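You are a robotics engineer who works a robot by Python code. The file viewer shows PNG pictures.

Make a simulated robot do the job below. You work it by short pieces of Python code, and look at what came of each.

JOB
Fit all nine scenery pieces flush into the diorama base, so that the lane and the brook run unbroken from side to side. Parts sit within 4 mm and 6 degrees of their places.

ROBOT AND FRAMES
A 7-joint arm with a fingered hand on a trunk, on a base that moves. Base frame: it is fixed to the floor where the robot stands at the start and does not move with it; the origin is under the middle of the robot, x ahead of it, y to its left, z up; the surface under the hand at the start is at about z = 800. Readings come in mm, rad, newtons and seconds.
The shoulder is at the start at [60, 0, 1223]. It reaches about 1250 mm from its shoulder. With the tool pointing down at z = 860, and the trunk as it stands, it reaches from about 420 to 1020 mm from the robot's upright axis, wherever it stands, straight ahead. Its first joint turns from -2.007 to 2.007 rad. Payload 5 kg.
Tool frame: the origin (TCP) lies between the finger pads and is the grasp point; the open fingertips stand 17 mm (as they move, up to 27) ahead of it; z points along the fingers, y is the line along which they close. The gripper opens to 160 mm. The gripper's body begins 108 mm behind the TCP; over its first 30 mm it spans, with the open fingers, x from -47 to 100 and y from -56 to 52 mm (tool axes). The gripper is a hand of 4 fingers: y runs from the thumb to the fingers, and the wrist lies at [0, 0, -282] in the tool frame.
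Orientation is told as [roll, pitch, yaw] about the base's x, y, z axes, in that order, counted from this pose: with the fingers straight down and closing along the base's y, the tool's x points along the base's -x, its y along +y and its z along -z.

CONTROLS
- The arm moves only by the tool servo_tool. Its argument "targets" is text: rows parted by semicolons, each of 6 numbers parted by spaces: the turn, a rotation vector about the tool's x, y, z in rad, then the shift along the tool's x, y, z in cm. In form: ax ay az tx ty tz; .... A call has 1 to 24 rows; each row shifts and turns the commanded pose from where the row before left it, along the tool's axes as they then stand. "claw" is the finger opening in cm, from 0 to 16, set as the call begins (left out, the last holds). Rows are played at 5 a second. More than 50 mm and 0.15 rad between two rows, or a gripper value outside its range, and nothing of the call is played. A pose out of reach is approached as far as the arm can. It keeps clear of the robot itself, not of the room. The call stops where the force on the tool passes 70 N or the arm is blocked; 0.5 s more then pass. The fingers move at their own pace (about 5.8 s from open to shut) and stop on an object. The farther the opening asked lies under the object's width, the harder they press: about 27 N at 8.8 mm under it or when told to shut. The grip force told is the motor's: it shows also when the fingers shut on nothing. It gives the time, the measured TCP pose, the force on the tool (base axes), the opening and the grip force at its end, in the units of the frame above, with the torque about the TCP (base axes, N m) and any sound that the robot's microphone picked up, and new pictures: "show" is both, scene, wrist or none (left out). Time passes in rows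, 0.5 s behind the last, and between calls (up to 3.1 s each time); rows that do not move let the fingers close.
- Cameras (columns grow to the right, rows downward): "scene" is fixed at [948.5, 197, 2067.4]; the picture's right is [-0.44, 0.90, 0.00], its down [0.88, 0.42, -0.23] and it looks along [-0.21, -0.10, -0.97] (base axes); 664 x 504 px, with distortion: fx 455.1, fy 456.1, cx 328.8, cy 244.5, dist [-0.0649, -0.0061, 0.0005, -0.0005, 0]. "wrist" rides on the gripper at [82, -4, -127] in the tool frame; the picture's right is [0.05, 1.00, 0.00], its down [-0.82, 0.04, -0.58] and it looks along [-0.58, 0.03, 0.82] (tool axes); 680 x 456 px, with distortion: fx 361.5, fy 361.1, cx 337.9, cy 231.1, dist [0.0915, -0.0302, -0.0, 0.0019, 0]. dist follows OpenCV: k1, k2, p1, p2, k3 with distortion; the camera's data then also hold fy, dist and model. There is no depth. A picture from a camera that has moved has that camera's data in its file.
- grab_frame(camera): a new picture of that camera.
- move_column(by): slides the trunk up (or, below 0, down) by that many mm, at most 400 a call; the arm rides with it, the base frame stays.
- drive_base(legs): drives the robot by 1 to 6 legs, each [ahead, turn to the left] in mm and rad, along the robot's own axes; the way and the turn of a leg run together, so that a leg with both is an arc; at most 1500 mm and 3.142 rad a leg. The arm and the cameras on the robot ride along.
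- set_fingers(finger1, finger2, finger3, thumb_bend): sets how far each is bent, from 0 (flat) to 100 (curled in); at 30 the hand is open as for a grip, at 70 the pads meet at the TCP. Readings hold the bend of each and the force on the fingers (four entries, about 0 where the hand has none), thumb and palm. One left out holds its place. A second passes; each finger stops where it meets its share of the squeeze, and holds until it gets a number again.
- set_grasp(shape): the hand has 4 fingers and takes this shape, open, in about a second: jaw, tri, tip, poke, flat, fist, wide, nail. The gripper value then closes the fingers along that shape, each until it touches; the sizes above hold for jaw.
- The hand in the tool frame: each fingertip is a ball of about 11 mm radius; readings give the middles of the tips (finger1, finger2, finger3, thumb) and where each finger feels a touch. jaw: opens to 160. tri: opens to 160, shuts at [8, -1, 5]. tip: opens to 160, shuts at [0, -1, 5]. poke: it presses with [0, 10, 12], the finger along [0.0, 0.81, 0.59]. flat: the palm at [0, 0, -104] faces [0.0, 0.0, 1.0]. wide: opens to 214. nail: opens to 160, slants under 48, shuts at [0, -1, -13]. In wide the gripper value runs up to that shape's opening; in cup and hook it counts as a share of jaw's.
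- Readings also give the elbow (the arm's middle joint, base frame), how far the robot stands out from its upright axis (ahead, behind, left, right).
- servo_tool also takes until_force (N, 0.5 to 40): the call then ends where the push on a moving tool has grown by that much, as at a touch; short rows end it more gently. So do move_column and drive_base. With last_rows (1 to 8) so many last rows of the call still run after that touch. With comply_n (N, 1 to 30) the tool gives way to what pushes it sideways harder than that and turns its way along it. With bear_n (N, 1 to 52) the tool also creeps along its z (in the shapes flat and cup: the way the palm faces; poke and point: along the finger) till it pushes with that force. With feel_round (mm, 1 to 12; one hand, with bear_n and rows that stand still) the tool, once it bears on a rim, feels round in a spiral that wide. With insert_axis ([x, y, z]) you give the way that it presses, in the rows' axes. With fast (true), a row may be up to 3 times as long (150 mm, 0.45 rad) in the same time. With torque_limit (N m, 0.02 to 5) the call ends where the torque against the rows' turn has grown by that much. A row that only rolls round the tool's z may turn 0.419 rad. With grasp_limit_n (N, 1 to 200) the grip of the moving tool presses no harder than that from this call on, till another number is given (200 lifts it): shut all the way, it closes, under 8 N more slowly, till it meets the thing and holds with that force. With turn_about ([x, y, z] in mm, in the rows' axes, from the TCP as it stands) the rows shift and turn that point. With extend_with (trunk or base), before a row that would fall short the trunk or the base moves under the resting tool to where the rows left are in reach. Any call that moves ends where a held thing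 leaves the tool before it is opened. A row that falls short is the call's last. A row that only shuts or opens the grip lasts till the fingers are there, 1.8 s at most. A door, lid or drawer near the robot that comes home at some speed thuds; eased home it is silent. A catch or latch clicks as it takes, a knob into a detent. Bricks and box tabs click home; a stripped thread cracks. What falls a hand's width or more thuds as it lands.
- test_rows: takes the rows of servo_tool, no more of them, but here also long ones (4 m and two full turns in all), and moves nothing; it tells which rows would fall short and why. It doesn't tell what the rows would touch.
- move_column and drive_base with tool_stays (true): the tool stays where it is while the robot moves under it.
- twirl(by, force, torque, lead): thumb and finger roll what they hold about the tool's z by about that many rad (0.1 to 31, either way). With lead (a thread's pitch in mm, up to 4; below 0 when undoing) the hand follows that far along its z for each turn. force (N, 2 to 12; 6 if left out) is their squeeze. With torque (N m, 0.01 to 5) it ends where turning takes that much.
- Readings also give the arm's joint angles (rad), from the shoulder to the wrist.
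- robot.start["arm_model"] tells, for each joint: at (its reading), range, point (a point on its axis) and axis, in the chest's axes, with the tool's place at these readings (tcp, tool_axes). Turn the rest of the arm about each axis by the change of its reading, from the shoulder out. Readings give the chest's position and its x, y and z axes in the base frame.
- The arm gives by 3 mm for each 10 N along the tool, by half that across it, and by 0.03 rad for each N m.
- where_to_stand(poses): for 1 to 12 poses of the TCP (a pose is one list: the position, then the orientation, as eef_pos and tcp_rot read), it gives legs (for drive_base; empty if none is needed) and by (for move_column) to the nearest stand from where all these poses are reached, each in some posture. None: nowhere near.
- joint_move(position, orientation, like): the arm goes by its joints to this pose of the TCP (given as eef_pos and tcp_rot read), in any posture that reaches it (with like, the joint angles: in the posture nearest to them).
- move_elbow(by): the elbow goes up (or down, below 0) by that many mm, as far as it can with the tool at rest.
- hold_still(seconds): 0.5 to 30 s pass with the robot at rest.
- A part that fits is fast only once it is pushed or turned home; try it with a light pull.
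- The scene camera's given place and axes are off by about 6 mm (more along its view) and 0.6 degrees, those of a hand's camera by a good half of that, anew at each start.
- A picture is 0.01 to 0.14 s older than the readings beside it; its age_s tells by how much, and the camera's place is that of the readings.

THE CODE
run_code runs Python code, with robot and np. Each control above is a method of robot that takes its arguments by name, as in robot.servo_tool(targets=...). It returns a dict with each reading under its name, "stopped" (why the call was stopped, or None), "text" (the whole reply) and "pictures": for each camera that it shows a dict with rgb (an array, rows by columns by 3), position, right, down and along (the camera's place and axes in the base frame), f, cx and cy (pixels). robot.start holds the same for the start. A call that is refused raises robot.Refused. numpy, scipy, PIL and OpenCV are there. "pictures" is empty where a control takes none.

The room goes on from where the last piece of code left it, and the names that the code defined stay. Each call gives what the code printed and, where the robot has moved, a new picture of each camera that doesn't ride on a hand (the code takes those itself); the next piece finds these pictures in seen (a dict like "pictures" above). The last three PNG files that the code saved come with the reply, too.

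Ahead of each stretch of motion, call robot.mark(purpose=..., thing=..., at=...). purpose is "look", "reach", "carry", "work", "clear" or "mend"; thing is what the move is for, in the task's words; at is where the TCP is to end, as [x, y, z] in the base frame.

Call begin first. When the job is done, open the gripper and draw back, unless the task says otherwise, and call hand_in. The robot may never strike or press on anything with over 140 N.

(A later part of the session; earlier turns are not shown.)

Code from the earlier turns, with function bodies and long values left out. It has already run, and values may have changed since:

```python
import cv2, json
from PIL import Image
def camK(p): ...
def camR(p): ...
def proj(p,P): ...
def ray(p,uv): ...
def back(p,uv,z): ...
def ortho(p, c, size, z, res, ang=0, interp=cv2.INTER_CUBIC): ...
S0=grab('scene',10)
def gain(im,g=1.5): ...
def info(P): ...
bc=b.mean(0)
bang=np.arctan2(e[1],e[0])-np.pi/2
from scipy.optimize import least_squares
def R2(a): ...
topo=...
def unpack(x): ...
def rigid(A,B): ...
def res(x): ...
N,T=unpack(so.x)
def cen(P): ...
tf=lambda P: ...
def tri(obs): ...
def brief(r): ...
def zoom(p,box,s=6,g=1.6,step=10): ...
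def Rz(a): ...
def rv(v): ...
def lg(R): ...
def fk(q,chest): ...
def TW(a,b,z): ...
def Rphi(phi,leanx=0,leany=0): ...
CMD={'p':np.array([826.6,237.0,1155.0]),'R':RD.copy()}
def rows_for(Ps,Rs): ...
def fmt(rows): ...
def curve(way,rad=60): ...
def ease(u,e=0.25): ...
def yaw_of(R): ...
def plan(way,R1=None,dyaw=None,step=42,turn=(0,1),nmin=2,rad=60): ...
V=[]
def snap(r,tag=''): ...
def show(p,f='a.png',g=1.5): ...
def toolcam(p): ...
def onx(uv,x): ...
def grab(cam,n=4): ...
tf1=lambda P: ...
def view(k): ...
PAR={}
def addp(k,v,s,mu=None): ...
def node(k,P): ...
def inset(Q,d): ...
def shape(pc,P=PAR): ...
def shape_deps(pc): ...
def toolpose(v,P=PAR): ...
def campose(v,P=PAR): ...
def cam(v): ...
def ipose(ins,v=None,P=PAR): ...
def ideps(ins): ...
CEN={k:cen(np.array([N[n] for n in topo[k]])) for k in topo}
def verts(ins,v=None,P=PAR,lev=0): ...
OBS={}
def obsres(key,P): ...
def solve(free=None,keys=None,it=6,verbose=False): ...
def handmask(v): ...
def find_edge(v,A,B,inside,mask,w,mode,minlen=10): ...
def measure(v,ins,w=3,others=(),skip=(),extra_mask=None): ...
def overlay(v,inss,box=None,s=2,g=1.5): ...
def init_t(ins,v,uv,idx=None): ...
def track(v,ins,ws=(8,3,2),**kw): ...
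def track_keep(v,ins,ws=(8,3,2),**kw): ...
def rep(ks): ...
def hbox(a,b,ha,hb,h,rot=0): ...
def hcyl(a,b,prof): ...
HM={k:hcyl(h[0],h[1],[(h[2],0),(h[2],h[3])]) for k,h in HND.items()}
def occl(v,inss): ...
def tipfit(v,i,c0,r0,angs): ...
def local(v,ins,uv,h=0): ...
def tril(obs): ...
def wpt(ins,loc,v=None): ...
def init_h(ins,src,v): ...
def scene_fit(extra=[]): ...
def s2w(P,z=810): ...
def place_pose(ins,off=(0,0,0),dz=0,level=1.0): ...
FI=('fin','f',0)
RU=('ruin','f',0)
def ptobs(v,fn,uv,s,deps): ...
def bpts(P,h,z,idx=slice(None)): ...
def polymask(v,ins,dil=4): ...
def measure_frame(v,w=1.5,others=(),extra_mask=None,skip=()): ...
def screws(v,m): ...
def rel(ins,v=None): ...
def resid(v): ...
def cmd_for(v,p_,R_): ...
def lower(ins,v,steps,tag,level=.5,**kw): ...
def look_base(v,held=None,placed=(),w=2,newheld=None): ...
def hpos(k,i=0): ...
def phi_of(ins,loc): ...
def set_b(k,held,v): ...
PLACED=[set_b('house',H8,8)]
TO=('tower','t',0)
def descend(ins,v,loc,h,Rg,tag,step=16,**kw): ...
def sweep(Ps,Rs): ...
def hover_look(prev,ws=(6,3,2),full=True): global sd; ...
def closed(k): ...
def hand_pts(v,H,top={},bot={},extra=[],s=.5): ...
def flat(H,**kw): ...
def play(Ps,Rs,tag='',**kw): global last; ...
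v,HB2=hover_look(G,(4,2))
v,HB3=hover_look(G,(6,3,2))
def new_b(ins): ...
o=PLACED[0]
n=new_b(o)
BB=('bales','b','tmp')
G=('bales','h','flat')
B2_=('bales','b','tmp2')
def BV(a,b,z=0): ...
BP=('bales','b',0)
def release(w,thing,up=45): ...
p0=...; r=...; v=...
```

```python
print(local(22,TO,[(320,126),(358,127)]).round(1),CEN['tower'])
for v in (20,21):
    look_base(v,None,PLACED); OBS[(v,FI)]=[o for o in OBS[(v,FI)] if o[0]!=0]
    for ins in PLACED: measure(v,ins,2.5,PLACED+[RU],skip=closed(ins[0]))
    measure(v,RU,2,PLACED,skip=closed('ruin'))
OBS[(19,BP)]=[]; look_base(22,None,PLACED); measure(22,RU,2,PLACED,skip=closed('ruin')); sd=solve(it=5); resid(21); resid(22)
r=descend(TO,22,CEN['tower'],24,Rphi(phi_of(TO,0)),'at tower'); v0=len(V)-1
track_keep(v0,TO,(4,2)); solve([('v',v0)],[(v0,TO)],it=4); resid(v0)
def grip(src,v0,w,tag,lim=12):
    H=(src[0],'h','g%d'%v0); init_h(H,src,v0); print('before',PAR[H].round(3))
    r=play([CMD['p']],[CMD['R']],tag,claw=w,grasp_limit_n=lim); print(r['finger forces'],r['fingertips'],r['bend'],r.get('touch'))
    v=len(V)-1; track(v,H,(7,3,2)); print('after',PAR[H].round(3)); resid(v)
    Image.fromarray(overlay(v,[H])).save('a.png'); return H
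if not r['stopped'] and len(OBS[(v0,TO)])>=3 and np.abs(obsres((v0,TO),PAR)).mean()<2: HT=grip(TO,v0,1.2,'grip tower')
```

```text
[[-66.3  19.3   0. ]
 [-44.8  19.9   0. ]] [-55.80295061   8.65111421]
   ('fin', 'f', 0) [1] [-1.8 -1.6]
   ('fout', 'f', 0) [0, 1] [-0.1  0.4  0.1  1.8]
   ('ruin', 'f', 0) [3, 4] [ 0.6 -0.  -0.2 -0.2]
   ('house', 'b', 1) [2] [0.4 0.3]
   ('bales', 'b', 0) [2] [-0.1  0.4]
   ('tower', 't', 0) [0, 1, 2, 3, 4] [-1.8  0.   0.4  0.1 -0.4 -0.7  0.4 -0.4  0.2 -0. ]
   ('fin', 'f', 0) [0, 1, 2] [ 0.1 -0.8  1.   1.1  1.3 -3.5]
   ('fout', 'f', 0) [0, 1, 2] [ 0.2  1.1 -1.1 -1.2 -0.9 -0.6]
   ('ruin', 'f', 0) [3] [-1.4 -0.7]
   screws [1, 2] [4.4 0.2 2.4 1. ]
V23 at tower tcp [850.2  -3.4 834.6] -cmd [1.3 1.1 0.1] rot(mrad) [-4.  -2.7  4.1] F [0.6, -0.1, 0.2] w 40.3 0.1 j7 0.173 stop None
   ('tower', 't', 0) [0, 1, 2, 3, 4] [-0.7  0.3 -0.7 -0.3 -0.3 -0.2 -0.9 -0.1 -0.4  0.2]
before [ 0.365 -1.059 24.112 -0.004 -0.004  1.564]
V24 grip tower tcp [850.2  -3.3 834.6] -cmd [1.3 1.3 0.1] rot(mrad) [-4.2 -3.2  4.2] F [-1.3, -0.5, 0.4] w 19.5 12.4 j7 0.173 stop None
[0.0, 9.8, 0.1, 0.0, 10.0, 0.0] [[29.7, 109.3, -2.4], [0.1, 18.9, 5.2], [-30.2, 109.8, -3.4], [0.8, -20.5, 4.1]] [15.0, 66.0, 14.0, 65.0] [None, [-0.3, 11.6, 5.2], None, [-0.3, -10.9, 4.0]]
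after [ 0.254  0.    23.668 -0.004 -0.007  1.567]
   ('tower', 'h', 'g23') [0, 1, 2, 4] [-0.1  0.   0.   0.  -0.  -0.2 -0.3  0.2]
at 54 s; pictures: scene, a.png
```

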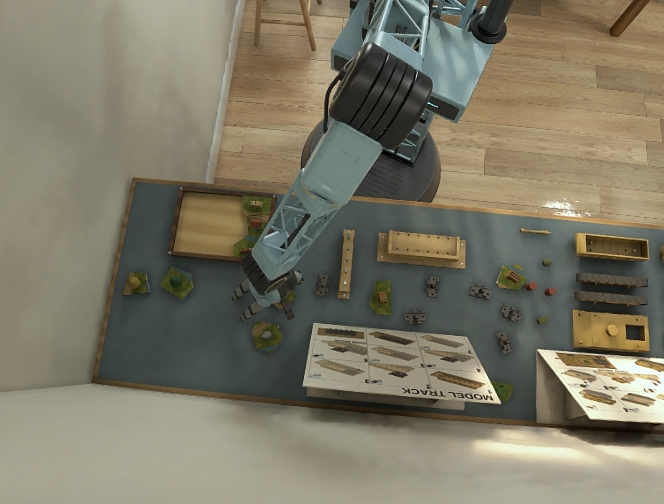

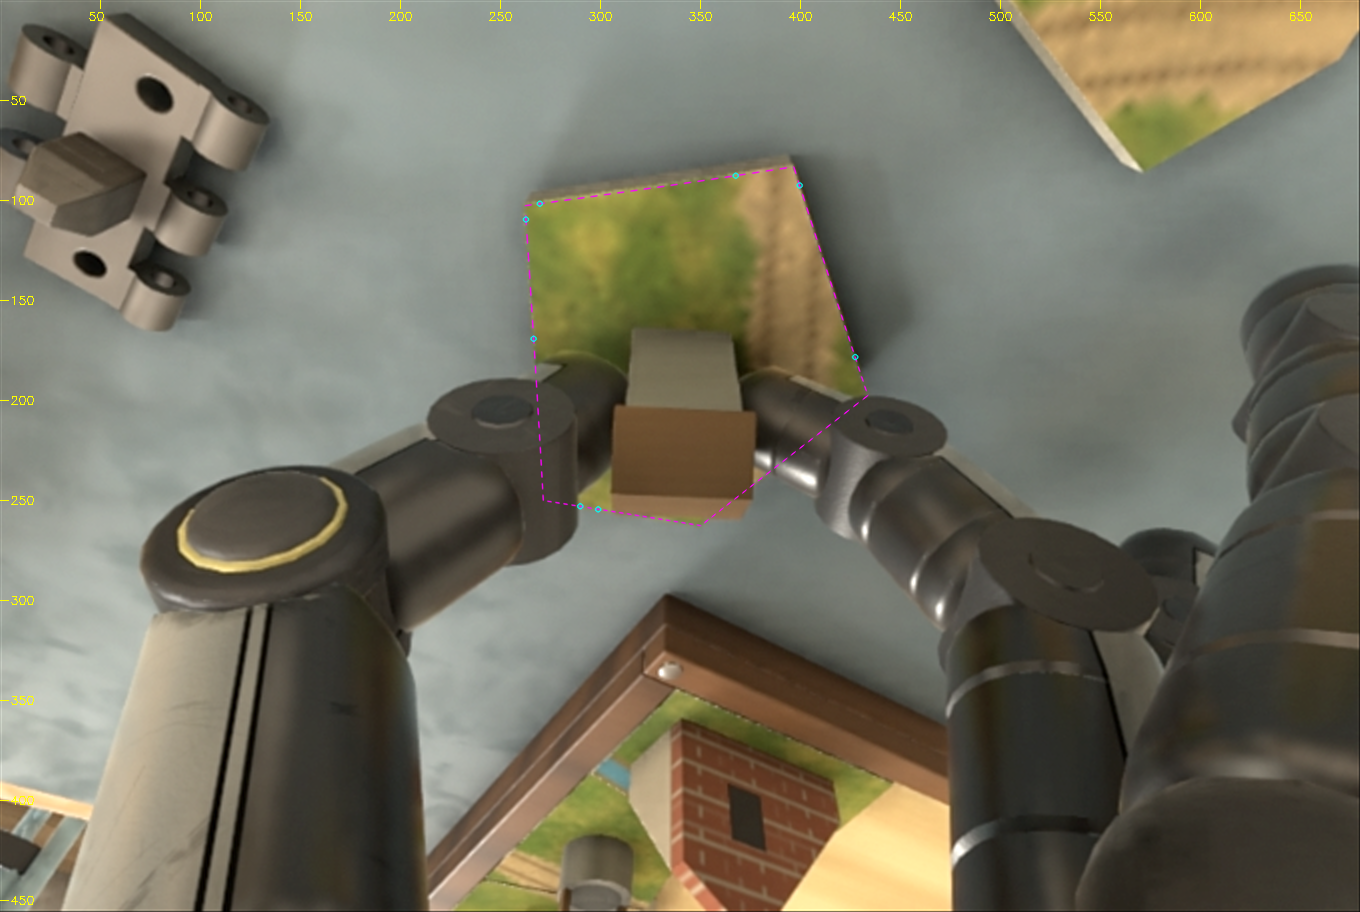

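```python
PINCH=np.array([0,.4,5])
def carry(H,off,thing,dyaw,top=945,dz=17,via=(),turn=(.12,.92)):
    pp,Rp=place_pose(H,off,dz=dz,level=0); pp=pp-[.6,1.,.2]
    robot.mark(purpose='carry',thing=thing,at=place_pose(H)[0].round().tolist())
    Ps,Rs=plan([np.r_[CMD['p'][:2],top]]+list(via)+[np.r_[pp[:2],top],pp],Rp,dyaw=dyaw,turn=turn,rad=22,step=40); print(len(Ps),'rows')
    r=play(Ps,Rs,'hover '+H[0]); print(r['finger forces'],r['fingertips'],r['bend']); return r
r=carry(HT,(2,-2,0),'scenery piece with the sentry box',60)
v,HT=hover_look(HT)
```

```text
16 rows
V25 hover tower tcp [ 702.8 -251.   864.2] -cmd [ 1.  -0.3 -0.4] rot(mrad) [4.6 0.7 1.3] F [0.5, 0.3, -0.4] w 19.2 12.2 j7 -1.063 stop None
[0.0, 9.8, 0.1, 0.0, 9.8, 0.1] [[29.9, 97.7, 5.0], [0.1, 19.4, 5.5], [-29.7, 94.9, 4.6], [0.8, -20.5, 4.1]] [24.0, 66.0, 27.0, 65.0]
   ('tower', 'h', 25) [0, 1, 2, 4] [ 0.2 -0.2  0.1 -0.1 -0.1  0.2 -0.2  0.1]
   ('fin', 'f', 0) [0, 3] [-1.4 -4.8  0.4  0.8]
   ('fout', 'f', 0) [0, 3] [-0.3  0.6  0.1  0.2]
   ('ruin', 'f', 0) [3, 4] [ 0.2 -0.1  1.2 -0.4]
   ('house', 'b', 1) [2] [-0.1  0.6]
   ('bales', 'b', 0) [1, 2] [ 0.2  0.1 -1.2 -0.6]
   screws [0] [ 0.8 -0.1]
in hand [ 0.609 -0.316 23.471 -0.023 -0.009  1.566] ins [0.29]
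rel [ 1.61 -2.45 16.35 -0.3   1.27  0.01]
house [-0.64 -0.23  0.25]; bales [-0.49  0.23 -0.05];
at 58 s; pictures: scene, a.png
```

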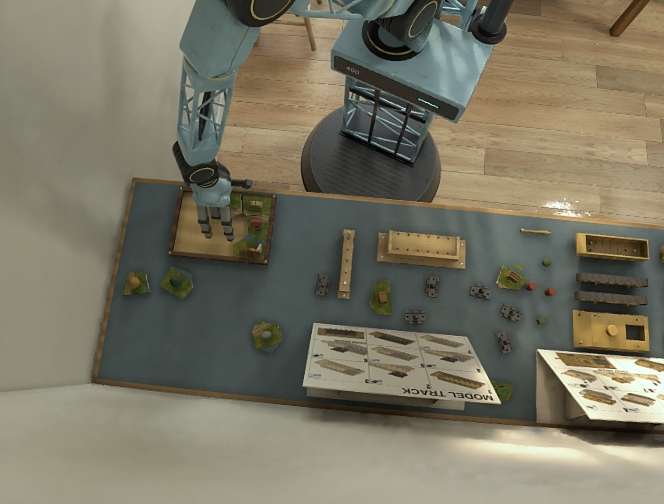

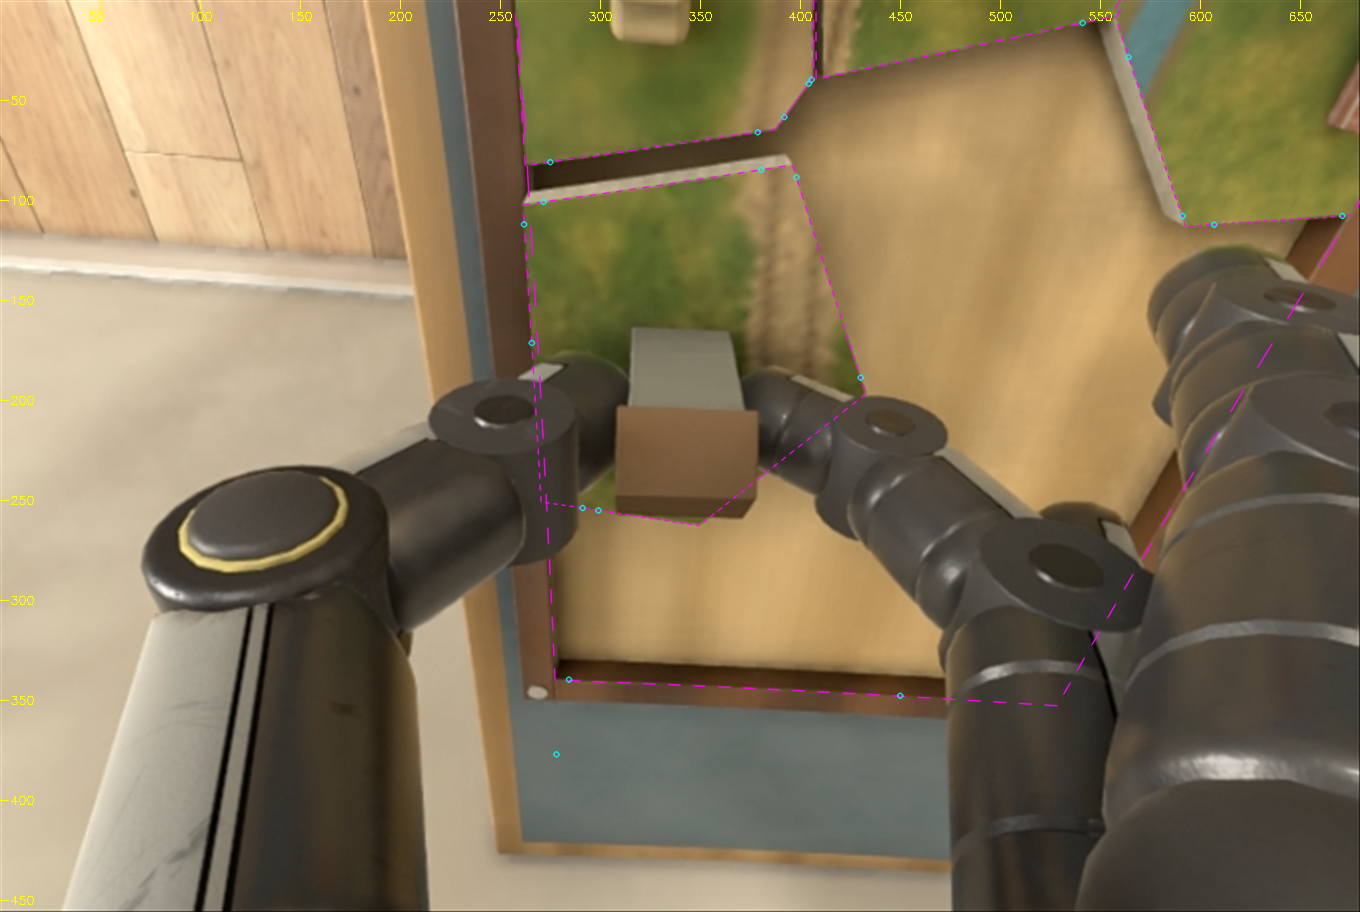

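```python
OBS[(25,FI)]=[o for o in OBS[(25,FI)] if o[0]!=0]
r=lower(HT,25,[(1.7,-2.2,0,12),(1.7,-2.2,0,7),(1.3,-1.6,0,3.5),(.2,-.2,0,1.4),(-.8,1.2,0,.3),(-1.1,1.7,0,-.4),(-1.1,1.7,0,-1.0)],'tower down',until_force=4); print(r['finger forces'],r['fingertips'])
def seat_look(H,box=(200,40,560,280)):
    v=len(V)-1; G=(H[0],'h',v); addp(G,PAR[H],np.array([3,3,1.5,.04,.05,.1])); track(v,G,(3,2)); look_base(v,G,PLACED); pm=polymask(v,G)
    OBS[(v,FI)]=[]
    for ins in PLACED: measure(v,ins,2.5,PLACED+[G,RU],skip=closed(ins[0]),extra_mask=pm)
    measure(v,RU,2,PLACED+[G],skip=closed('ruin'),extra_mask=pm); solve([('v',v)],[k for k in OBS if k[0]==v],it=4)
    print('rel',rel(G,v).round(2),'in hand',PAR[G].round(3)); OBS[(v,G)]=[]
    Image.fromarray(zoom(V[v],box,4,1.8)).save('a.png'); return v,G
v,G=seat_look(HT)
```

```text
V26 tower down tcp [ 699.7 -247.8  848.1] -cmd [2.2 0.  0.8] rot(mrad) [3.1 0.1 0.5] F [2.2, -2.4, 0.6] w 19.2 11.9 j7 -1.077 stop None
[0.0, 11.0, 0.0, 0.0, 9.6, 0.0] [[29.9, 97.7, 5.0], [0.1, 19.4, 5.5], [-29.7, 94.9, 4.6], [0.8, -20.5, 4.1]]
rel [ 0.22  1.13  0.22  0.29  0.51 -0.24] in hand [ 0.455  0.177 23.344 -0.02   0.001  1.561]
at 60 s; pictures: scene, a.png
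```

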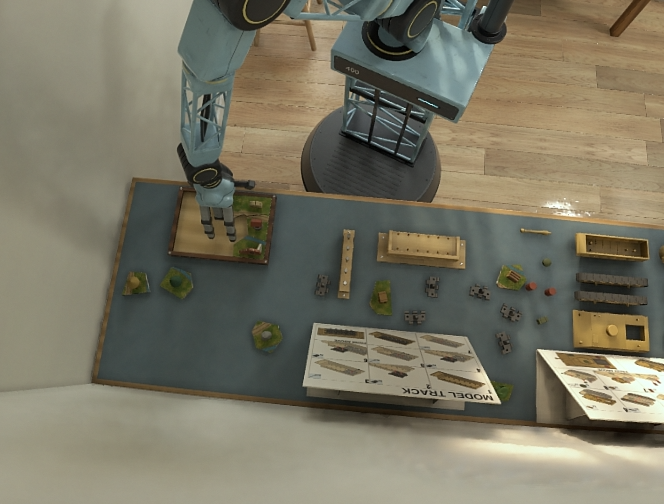

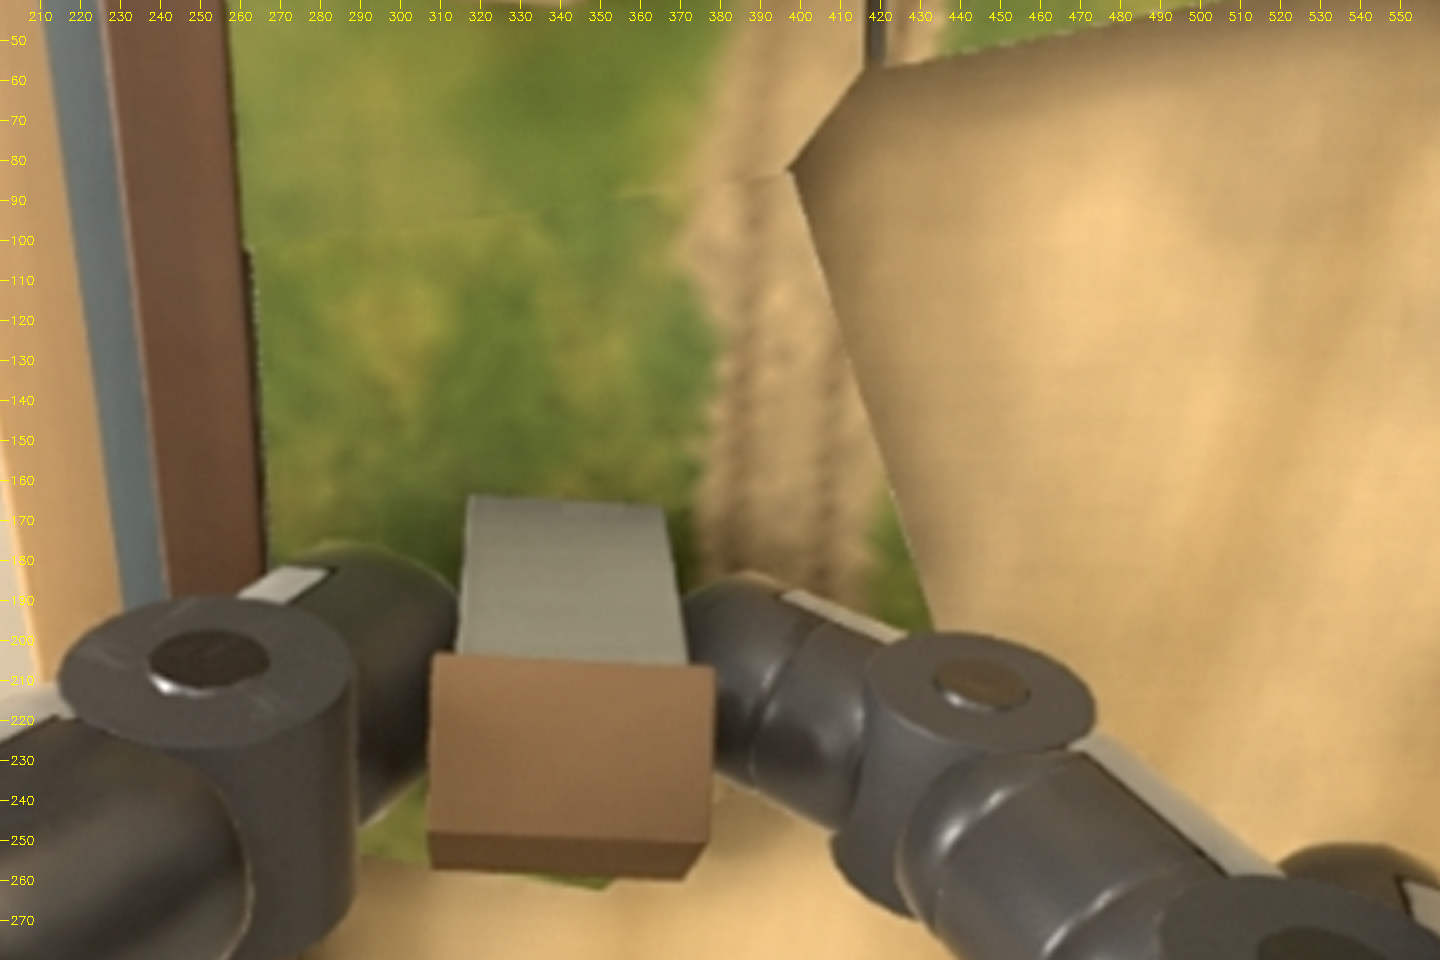

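```python
PLACED.append(set_b('tower',G,v))
def scene_fit2():
    Xs=[];U=[]
    for k in ('house','rock','tower','bales','crate')+tuple(MEAS):
        S=np.array([N[n] for n in topo[k]]); U.append(proj(S0,np.c_[S@R2(T[k][2]).T+T[k][:2],np.full(len(S),810)]).mean(0,keepdims=True))
        t,R=ipose((k,'t',0)); Xs.append((np.c_[np.array([node(n,PAR) for n in topo[k]]),np.zeros(len(S))]@R.T+t).mean(0,keepdims=True))
    sp_=np.array([[81,80],[1189,82],[1188,861],[79,862]])[[0,1,2,3]]; q=np.c_[(sp_[:,1]-480)*.25,(sp_[:,0]-640)*.25]@R2(bang).T+bc
    U.append(proj(S0,np.c_[q,[810]*4])); Xs.append(bpts(PAR,PAR['scr'][:2],PAR['zr'][0]+1))
    Xs=np.concatenate(Xs);U=np.concatenate(U)
    def mk(x):
        q=dict(S0); q['position']=S0['position']+x[:3]; q['right'],q['down'],q['along']=camR(S0)@rv(x[3:]).T; return q
    so=least_squares(lambda x:np.r_[(proj(mk(x),Xs)-U).ravel()/.25,x[:3]/[6,6,10],x[3:]/.01],np.zeros(6)); print(so.x.round(4),np.std(so.fun)); return mk(so.x)
MEAS=[]; SC=scene_fit2()
def reinit(ks):
    for k in ks:
        S=np.array([N[n] for n in topo[k]]); addp((k,'t',0),rigid(np.array([node(n,PAR) for n in topo[k]]),s2w(S@R2(T[k][2]).T+T[k][:2])[:,:2]),np.array([100,100,1])); print(k,tf1(hpos(k)))
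reinit(('hay','tree','logs','bush'))
def scene_now():
    q=dict(SC); q['rgb']=grab('scene',6)['rgb']; return q
def planview(cn,size,hands,res=.5,z=815):
    im=gain(ortho(scene_now(),TW(*cn,0),size,z,res,bang)).copy(); px=lambda a:(int((a[1]-cn[1]+size[0]/2)/res),int((a[0]-cn[0]+size[1]/2)/res))
    for c_,phi,col in hands:
        ey=R2(np.radians(phi))@[1,0]; ex=R2(np.radians(phi+90))@[1,0]
        for x,y,rr in [(0,32,11),(0,-34,13),(30,96,11),(-30,96,11),(30,124,11),(-30,124,11),(90,0,4)]: cv2.circle(im,px(c_+ex*x+ey*y),int(rr/res),col,1)
    return im
L0=('logs','t',0);C0=('crate','t',0);U0=('bush','t',0);Y0=('hay','t',0);E0=('tree','t',0)
Image.fromarray(planview((820,180),(760,560),[(tf1(hpos('logs')),148,(255,0,0)),(tf1(hpos('logs')),-32,(0,255,255)),(tf1(hpos('bush')),172,(255,0,0)),(tf1(hpos('bush')),82,(0,255,255)),(tf1(hpos('crate')),103,(255,0,0)),(tf1(hpos('crate')),-167,(0,255,255))])).save('a.png')
print(tf1(back(SC,[(537,349.5),(536.5,422),(464,409),(467,336)],801)), tf1(back(SC,[(589,419),(501,404)],1056)))
```

```text
[ -3.5716  -7.0674 -11.4636   0.0009   0.0059   0.0079] 0.7734425456887782
hay [ 814.2 -706. ]
tree [ 798.2 -590.8]
logs [691.4 336.9]
bush [1001.9  298.1]
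[[ 884.4  414.5]
 [1074.4  415.1]
 [1056.6  218.1]
 [ 865.1  218.8]] [[1035.2  415.3]
 [1018.5  221.1]]
at 60 s; pictures: a.png
```

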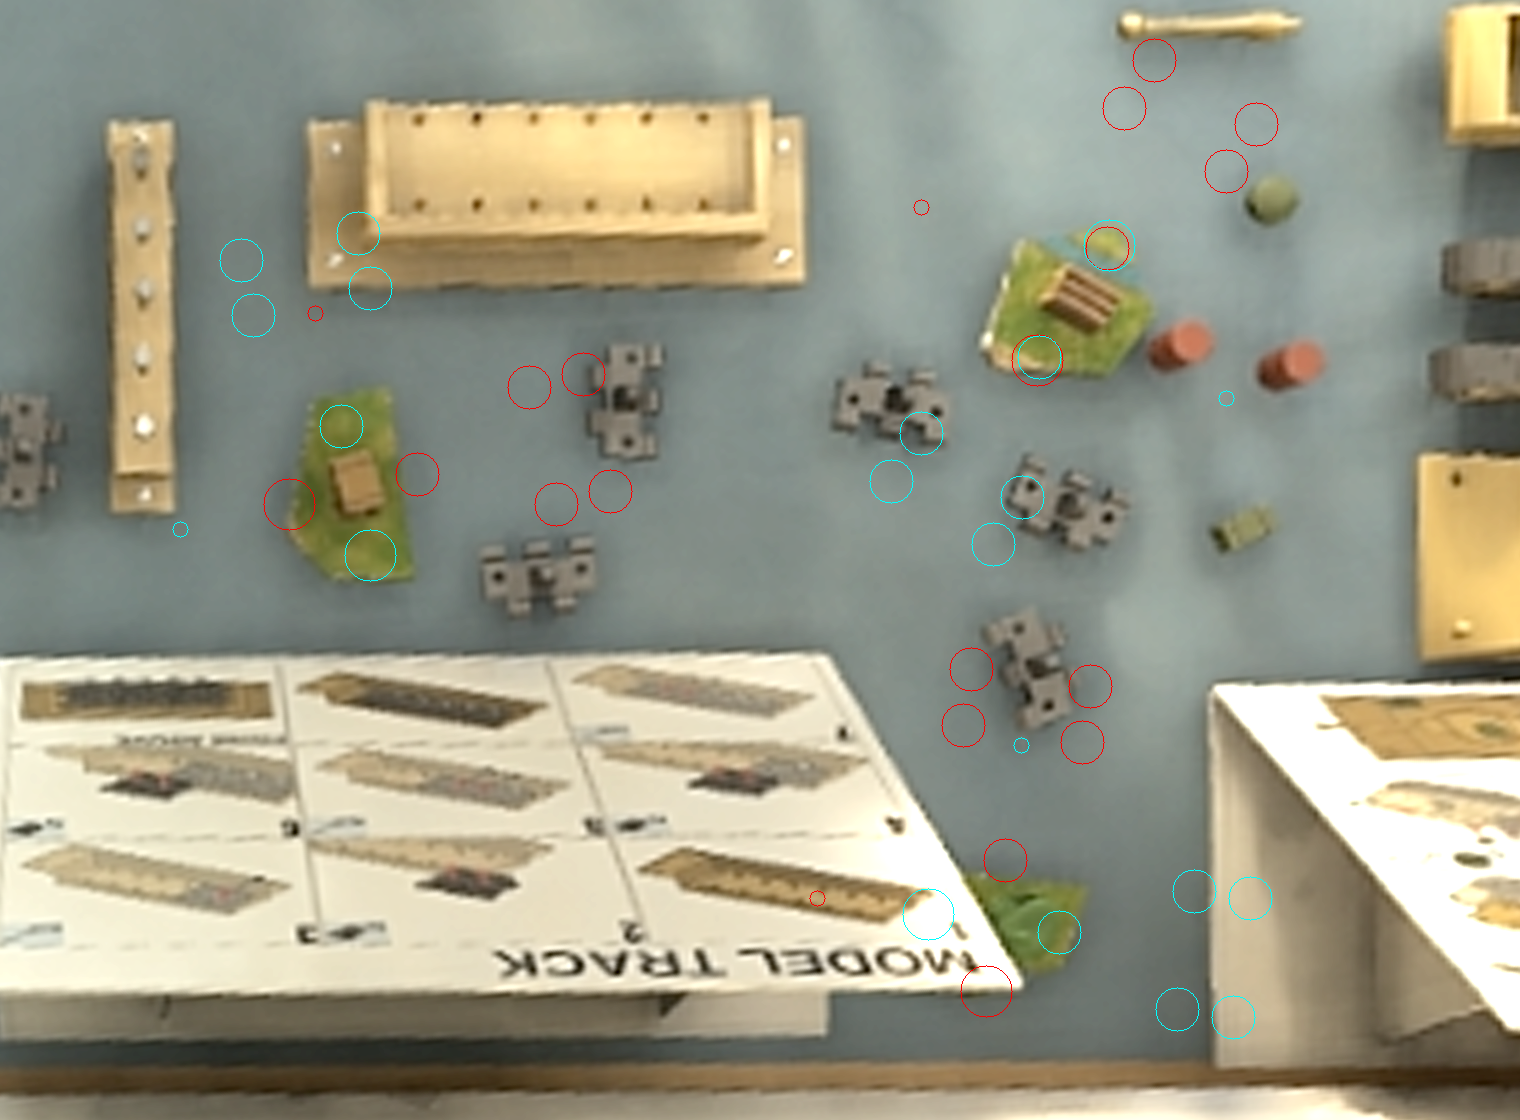

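```python
def plan(way,R1=None,dyaw=None,step=42,turn=(0,1),nmin=2,rad=60):
    R0=CMD['R']; R1=R0 if R1 is None else R1
    P,s=curve([CMD['p']]+list(way),rad)
    y0,y1=yaw_of(R0),yaw_of(R1); d=(y1-y0+np.pi)%(2*np.pi)-np.pi
    if dyaw is not None: d+=2*np.pi*np.round((np.radians(dyaw)-d)/(2*np.pi))
    L0_=Rz(-y0)@R0; dl=lg(L0_.T@Rz(-y1)@R1); e=.25; nl=np.ceil(s[-1]/.75/step)
    if nl>24: e=.13; nl=max(24,np.ceil(s[-1]/.87/49))
    n=int(max(nmin,nl,np.ceil(np.hypot(d,np.linalg.norm(dl))/.85/.146/(turn[1]-turn[0]))))
    u=np.arange(1,n+1)/n; ss=ease(u,e)*s[-1]; w=ease((u-turn[0])/(turn[1]-turn[0]),.15)
    Ps=np.stack([np.interp(ss,s,P[:,i]) for i in range(3)],1)
    return Ps,[Rz(y0+d*t)@L0_@rv(dl*t) for t in w]
def survey(v=None,box=None):
    global sd
    v=len(V)-1 if v is None else v; look_base(v,None,PLACED); OBS[(v,FI)]=[]
    for ins in PLACED: measure(v,ins,3,PLACED+[RU],skip=closed(ins[0]))
    measure(v,RU,2,PLACED,skip=closed('ruin')); sd=solve(it=5); resid(v)
    for ins in PLACED: print(ins[0],rel(ins)[[0,1,5]].round(2),end='; ')
    print('ins',PAR['ins'].round(2))
def release(w,thing,up=50):
    robot.mark(purpose='clear',thing=thing,at=(CMD['p']+[0,0,up]).round().tolist())
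    p0=CMD['p'].copy(); r=play([p0+[0,0,z*up] for z in (0,.07,.25,.6,1)],[CMD['R']]*5,'release',claw=w); print(r['finger forces'],r['bend']); show(V[-1],'b.png'); return r
r=release(3.8,'scenery piece with the sentry box'); v_rel=len(V)-1
def goto(ins,phi,dyaw,thing,w,top=945,hz=70,turn=(.05,.97),via=(),Rg=None):
    Rg=Rphi(phi) if Rg is None else Rg; g=wpt(ins,np.r_[CEN[ins[0]],0]); hov=g+[0,0,hz]-[.6,1,.2]
    robot.mark(purpose='reach',thing=thing,at=(g+[0,0,21]).round().tolist())
    Ps,Rs=plan([np.r_[CMD['p'][:2],top]]+list(via)+[np.r_[hov[:2],top],hov],Rg,dyaw=dyaw,turn=turn,rad=40); print(len(Ps),'rows')
    return play(Ps,Rs,'over '+ins[0],claw=w)
if not r['stopped'] and max(r['finger forces'])<.5:
    r=goto(L0,phi_of(L0,0)+2,150,'scenery piece with the logs',4.0,hz=66)
    v=len(V)-1; track(v,L0,(12,4,2)); resid(v)
    Image.fromarray(overlay(v,[L0])).save('a.png')
```

```text
V27 release tcp [ 697.8 -245.7  897.5] -cmd [0.3 2.2 0.1] rot(mrad) [3.1 2.  2.1] F [-0.8, 0.4, 0.1] w 38.8 0.1 j7 -1.051 stop None
[0.1, 0.0, 0.0, 0.0, 0.0, 0.0] [2.0, 61.0, 2.0, 60.0]
24 rows
(picture still changing)
(picture still changing)
V28 over logs tcp [528.  559.9 876.7] -cmd [1.  1.2 0.8] rot(mrad) [-0.5 -3.7  1.3] F [0.7, 0.5, -0.3] w 40.3 0.1 j7 -1.583 stop None
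   ('logs', 't', 0) [0, 1, 2, 3, 4, 5] [ 2.4 -0.4 -0.9  0.2  0.4  0.5  2.2  1.9 -0.8 -0.1  1.4  1.4]
at 68 s; pictures: scene, b.png, a.png
```

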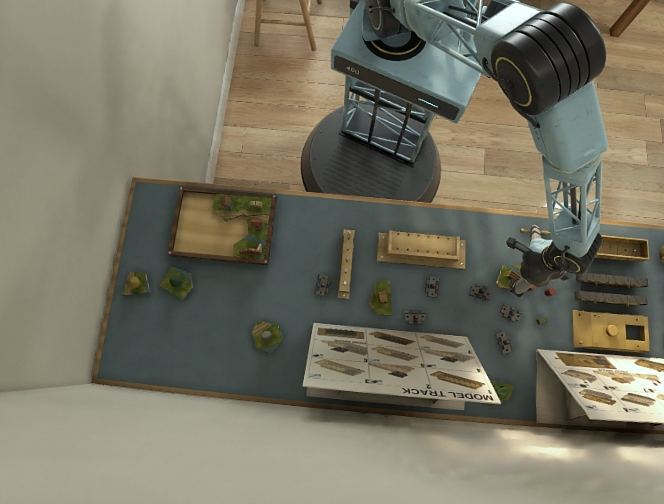

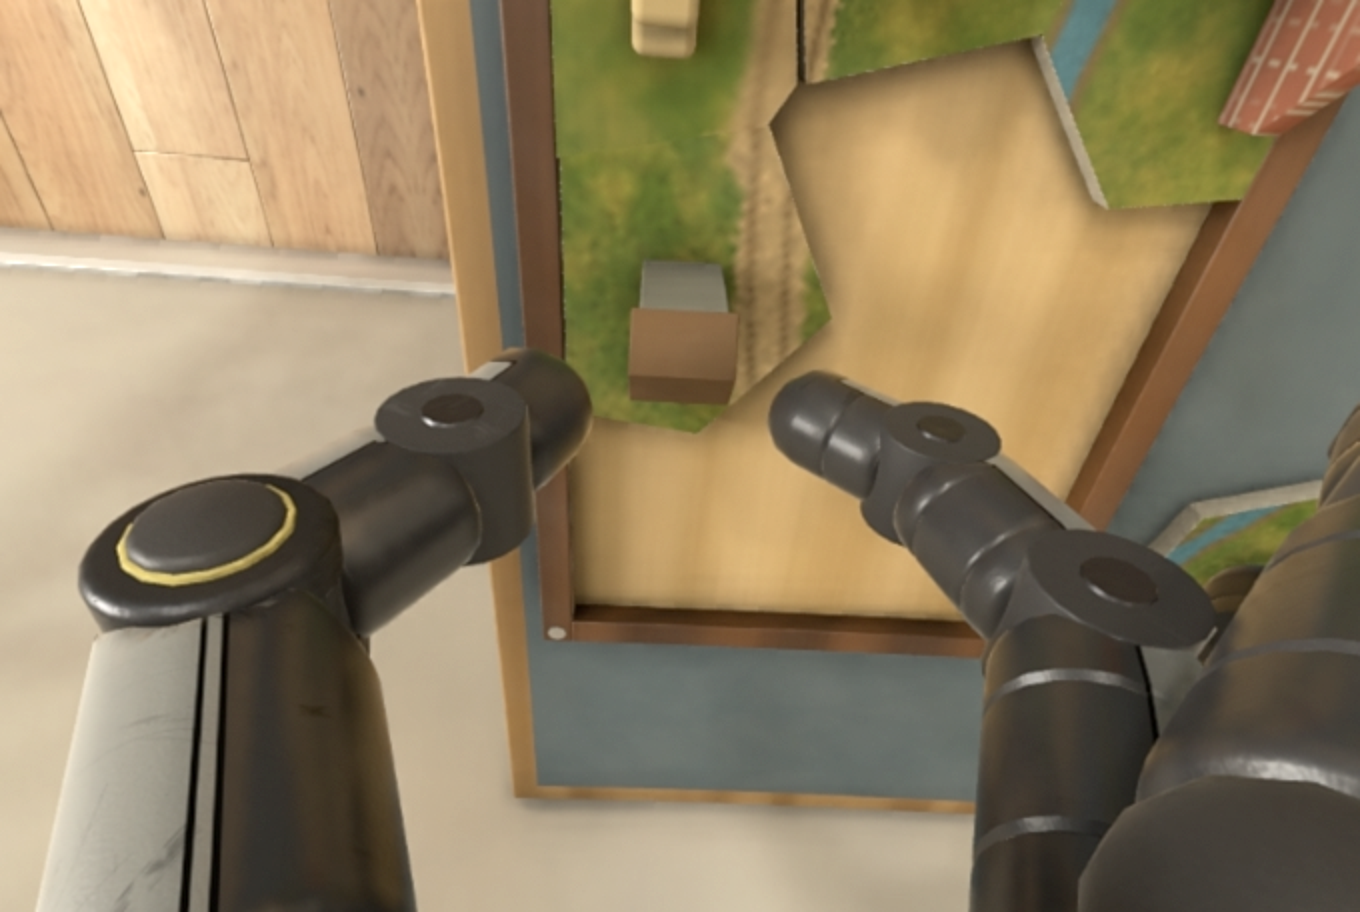

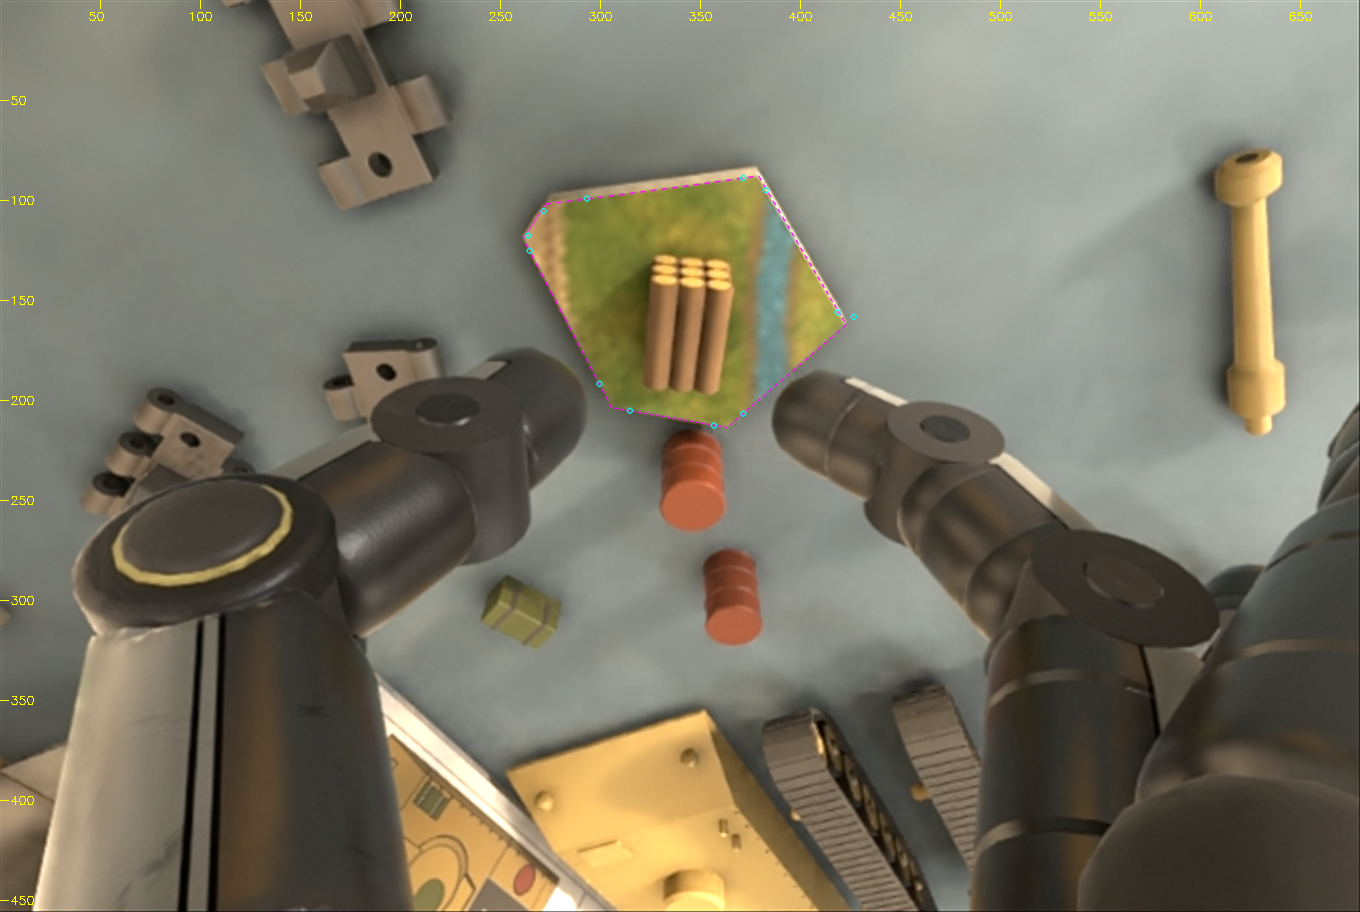

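```python
HM['logs']=hbox(*CEN['logs'],12.5,19,23); measure(28,L0,2); survey(v_rel)
print(CEN['logs'],local(28,L0,[(326,128),(364,130)]).round(1).tolist(),local(28,L0,[(325,141),(366,144),(322,193),(359,196)],20).round(1).tolist())
def pick(src,v,loc,h,Rg,lim=12,up=42,w=0):
    r=descend(src,v,loc,h,Rg,'at '+src[0]); v0=len(V)-1
    track_keep(v0,src,(4,2)); solve([('v',v0)],[(v0,src)],it=4); resid(v0)
    H=(src[0],'h','g%d'%v0); init_h(H,src,v0); print('before',PAR[H].round(3))
    Image.fromarray(overlay(v0,[src])).save('b.png')
    if r['stopped'] or len(OBS[(v0,src)])<3 or np.abs(obsres((v0,src),PAR)).mean()>2 or max(r['finger forces'])>1: print('not gripping'); return None
    p0=CMD['p'].copy(); r=play([p0+[0,0,z*up] for z in (0,.06,.22,.55,1)],[CMD['R']]*5,'lift '+src[0],claw=w,grasp_limit_n=lim); print(r['finger forces'],r['fingertips'],r['bend'],r.get('touch'))
    v=len(V)-1; track(v,H,(7,3,2)); print('after',PAR[H].round(3)); resid(v)
    Image.fromarray(overlay(v,[H])).save('a.png'); return H
HL=pick(L0,28,CEN['logs'],20.3,Rphi(phi_of(L0,0)+1))
```

```text
('fout', 'f', 0) [0, 2, 3] [-0.3  0.5  0.3  0.7 -0.1 -0.4]
   ('ruin', 'f', 0) [3, 4] [ 0.3 -0.5  0.7 -0. ]
   ('house', 'b', 1) [2] [ 0.4 -0.2]
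   ('bales', 'b', 0) [1] [0.1 0. ]
   ('tower', 'b', 0) [2, 3, 4] [-0.1  0.1 -0.  -0.   0.2 -0.1]
   screws [0] [ 0.2 -0.2]
house [-0.65 -0.19  0.25]; bales [-0.66  0.27 -0.02]; tower [ 0.19  1.   -0.07]; ins [0.3]
[ 9.81789833 39.76919015] [[-1.0, 54.2, 0.0], [19.8, 55.1, 0.0]] [[-0.9, 54.8, 20.0], [19.7, 55.2, 20.0], [-0.3, 25.1, 20.0], [20.2, 25.2, 20.0]]
V29 at logs tcp [527.4 562.4 829.3] -cmd [1.3 0.8 0.1] rot(mrad) [-3.2 -3.8  0. ] F [-0.1, -0.2, 0.4] w 40.3 0.0 j7 -1.541 stop None
   ('logs', 't', 0) [0, 1, 2, 3, 4, 5] [ 0.1 -0.  -0.5  1.3  1.1 -0.2 -2.  -0.9 -0.2  0.8  0.2  0.4]
before [ 0.159  0.082 19.783  0.001 -0.002  1.554]
V30 lift logs tcp [528.7 562.4 872.2] -cmd [2.6 0.8 1. ] rot(mrad) [-4.5  3.1 -0.3] F [0.2, 0.9, 0.7] w 18.7 11.8 j7 -1.564 stop None
[0.1, 10.2, 0.1, 0.0, 10.6, 0.0] [[30.3, 96.1, 5.3], [0.1, 20.3, 6.0], [-29.7, 96.9, 3.6], [-0.6, -19.0, 4.1]] [26.0, 66.0, 26.0, 66.0] [None, [-0.1, 12.4, 5.7], None, [0.8, -10.2, 4.8]]
after [ 0.355  0.933 19.003 -0.011 -0.002  1.561]
   ('logs', 'h', 'g29') [0, 1, 2, 3, 4, 5] [ 0.  -0.2  0.5 -0.4  0.1 -0.2 -0.5  0.3  0.   0.  -0.3  0.2]
at 73 s; pictures: scene, b.png, a.png
```

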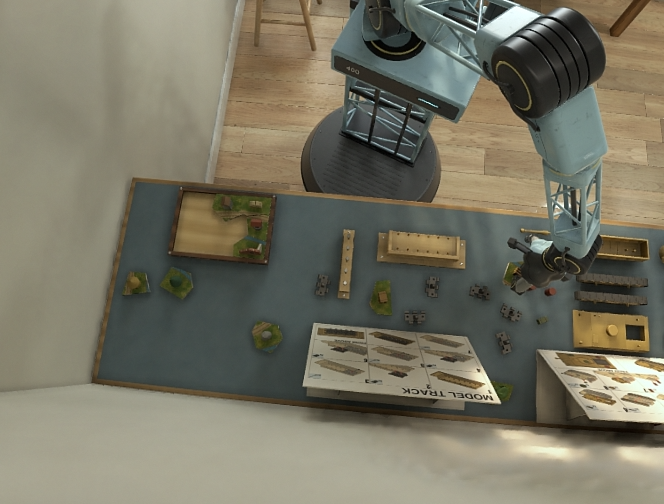

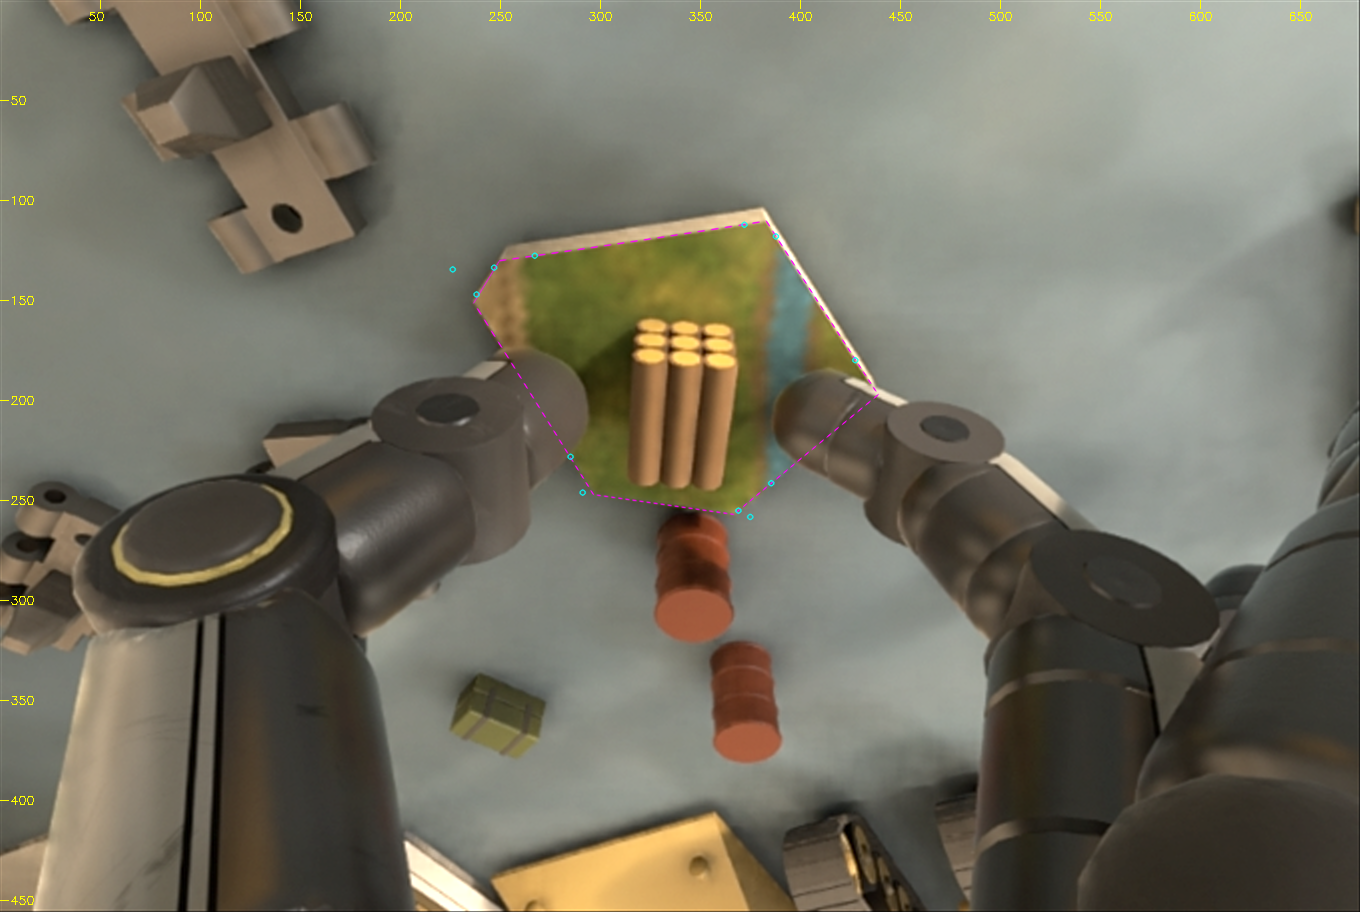

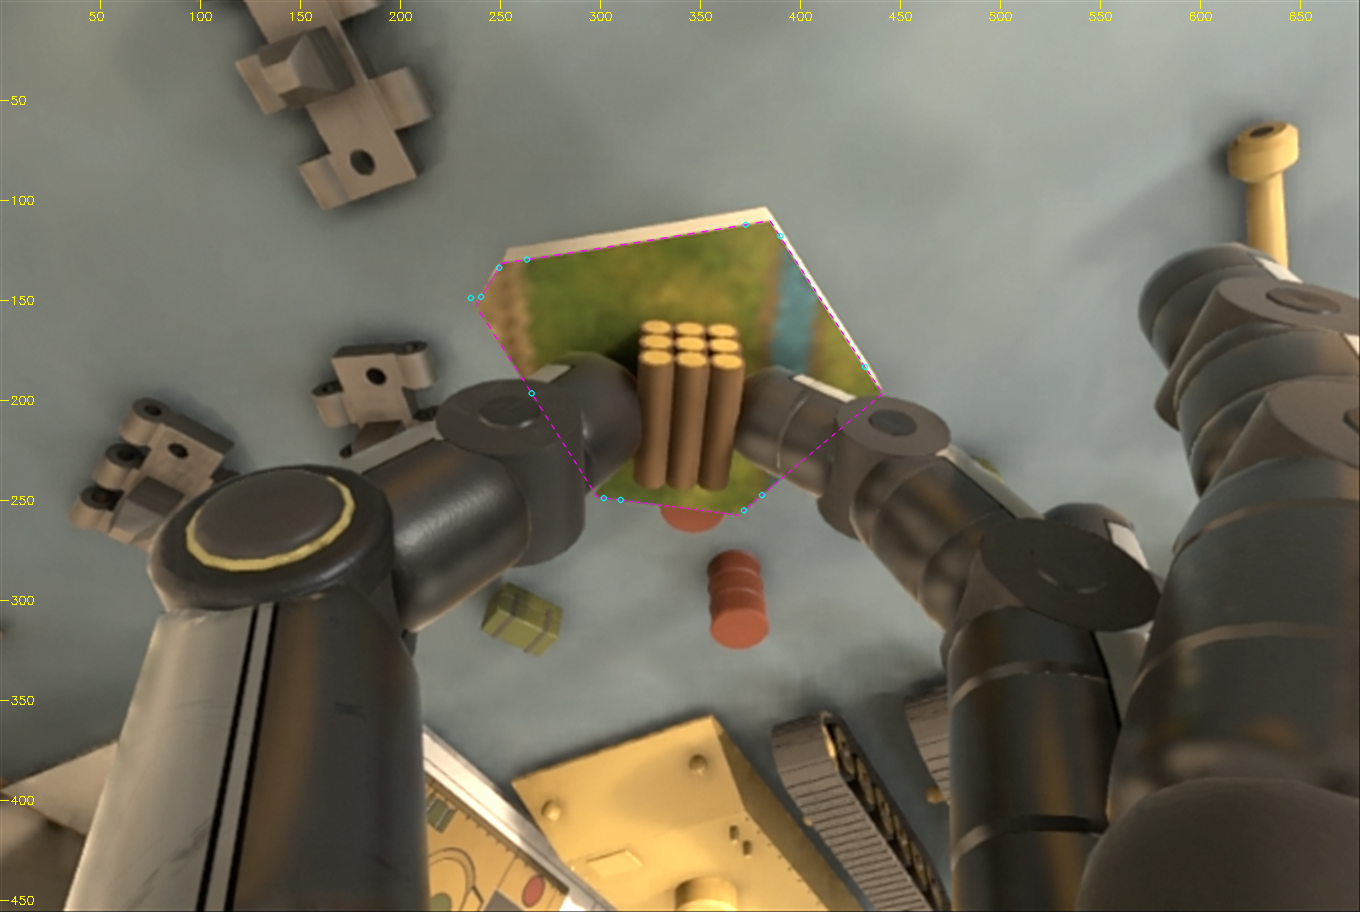

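```python
p=V[30]; print([onx(uv,30).tolist() for uv in [(570,155),(578,200),(598,245),(568,305),(548,400)]])
r=carry(HL,(3.2,-4.5,0),'scenery piece with the logs',-149,top=940,dz=18,turn=(.05,.95))
v,HL=hover_look(HL)
```

```text
[[30.0, 83.1, -0.4], [30.0, 68.3, -33.7], [30.0, 61.3, -55.6], [30.0, 43.7, -76.1], [30.0, 30.3, -96.0]]
24 rows
V31 hover logs tcp [ 753.2 -200.4  860.2] -cmd [ 0.3  0.  -0.8] rot(mrad) [-0.3  1.8  1.4] F [-0.2, -0.4, -0.3] w 18.7 12.2 j7 -0.948 stop None
[0.0, 9.8, 0.1, 0.0, 9.7, 0.1] [[29.6, 95.4, 5.4], [0.4, 18.8, 6.4], [-30.5, 94.7, 5.1], [-0.1, -20.1, 3.3]] [27.0, 66.0, 27.0, 66.0]
   ('logs', 'h', 31) [0, 2, 3, 4, 5] [ 0.3 -0.4  0.2  0.5 -1.1 -0.7  0.7 -0.  -0.3  0.2]
   ('fin', 'f', 0) [0, 2, 3] [-2.  -2.1 -0.5  0.2  0.4  1.1]
   ('fout', 'f', 0) [0, 2, 3] [-0.1  1.8 -0.7  0.6  0.7 -0.4]
   ('ruin', 'f', 0) [3, 4] [-0.2  0.6  0.  -0.7]
   ('house', 'b', 1) [2] [-0.3 -0.6]
   ('bales', 'b', 0) [1] [2.1 2.5]
in hand [ 0.782  0.676 18.228  0.012  0.01   1.563] ins [0.33]
rel [ 3.16 -4.78 18.23  0.57 -0.59  0.34]
house [-0.71 -0.18  0.28]; bales [-0.66  0.19 -0.03]; tower [ 0.22  1.   -0.09];
at 78 s; pictures: scene, a.png
```

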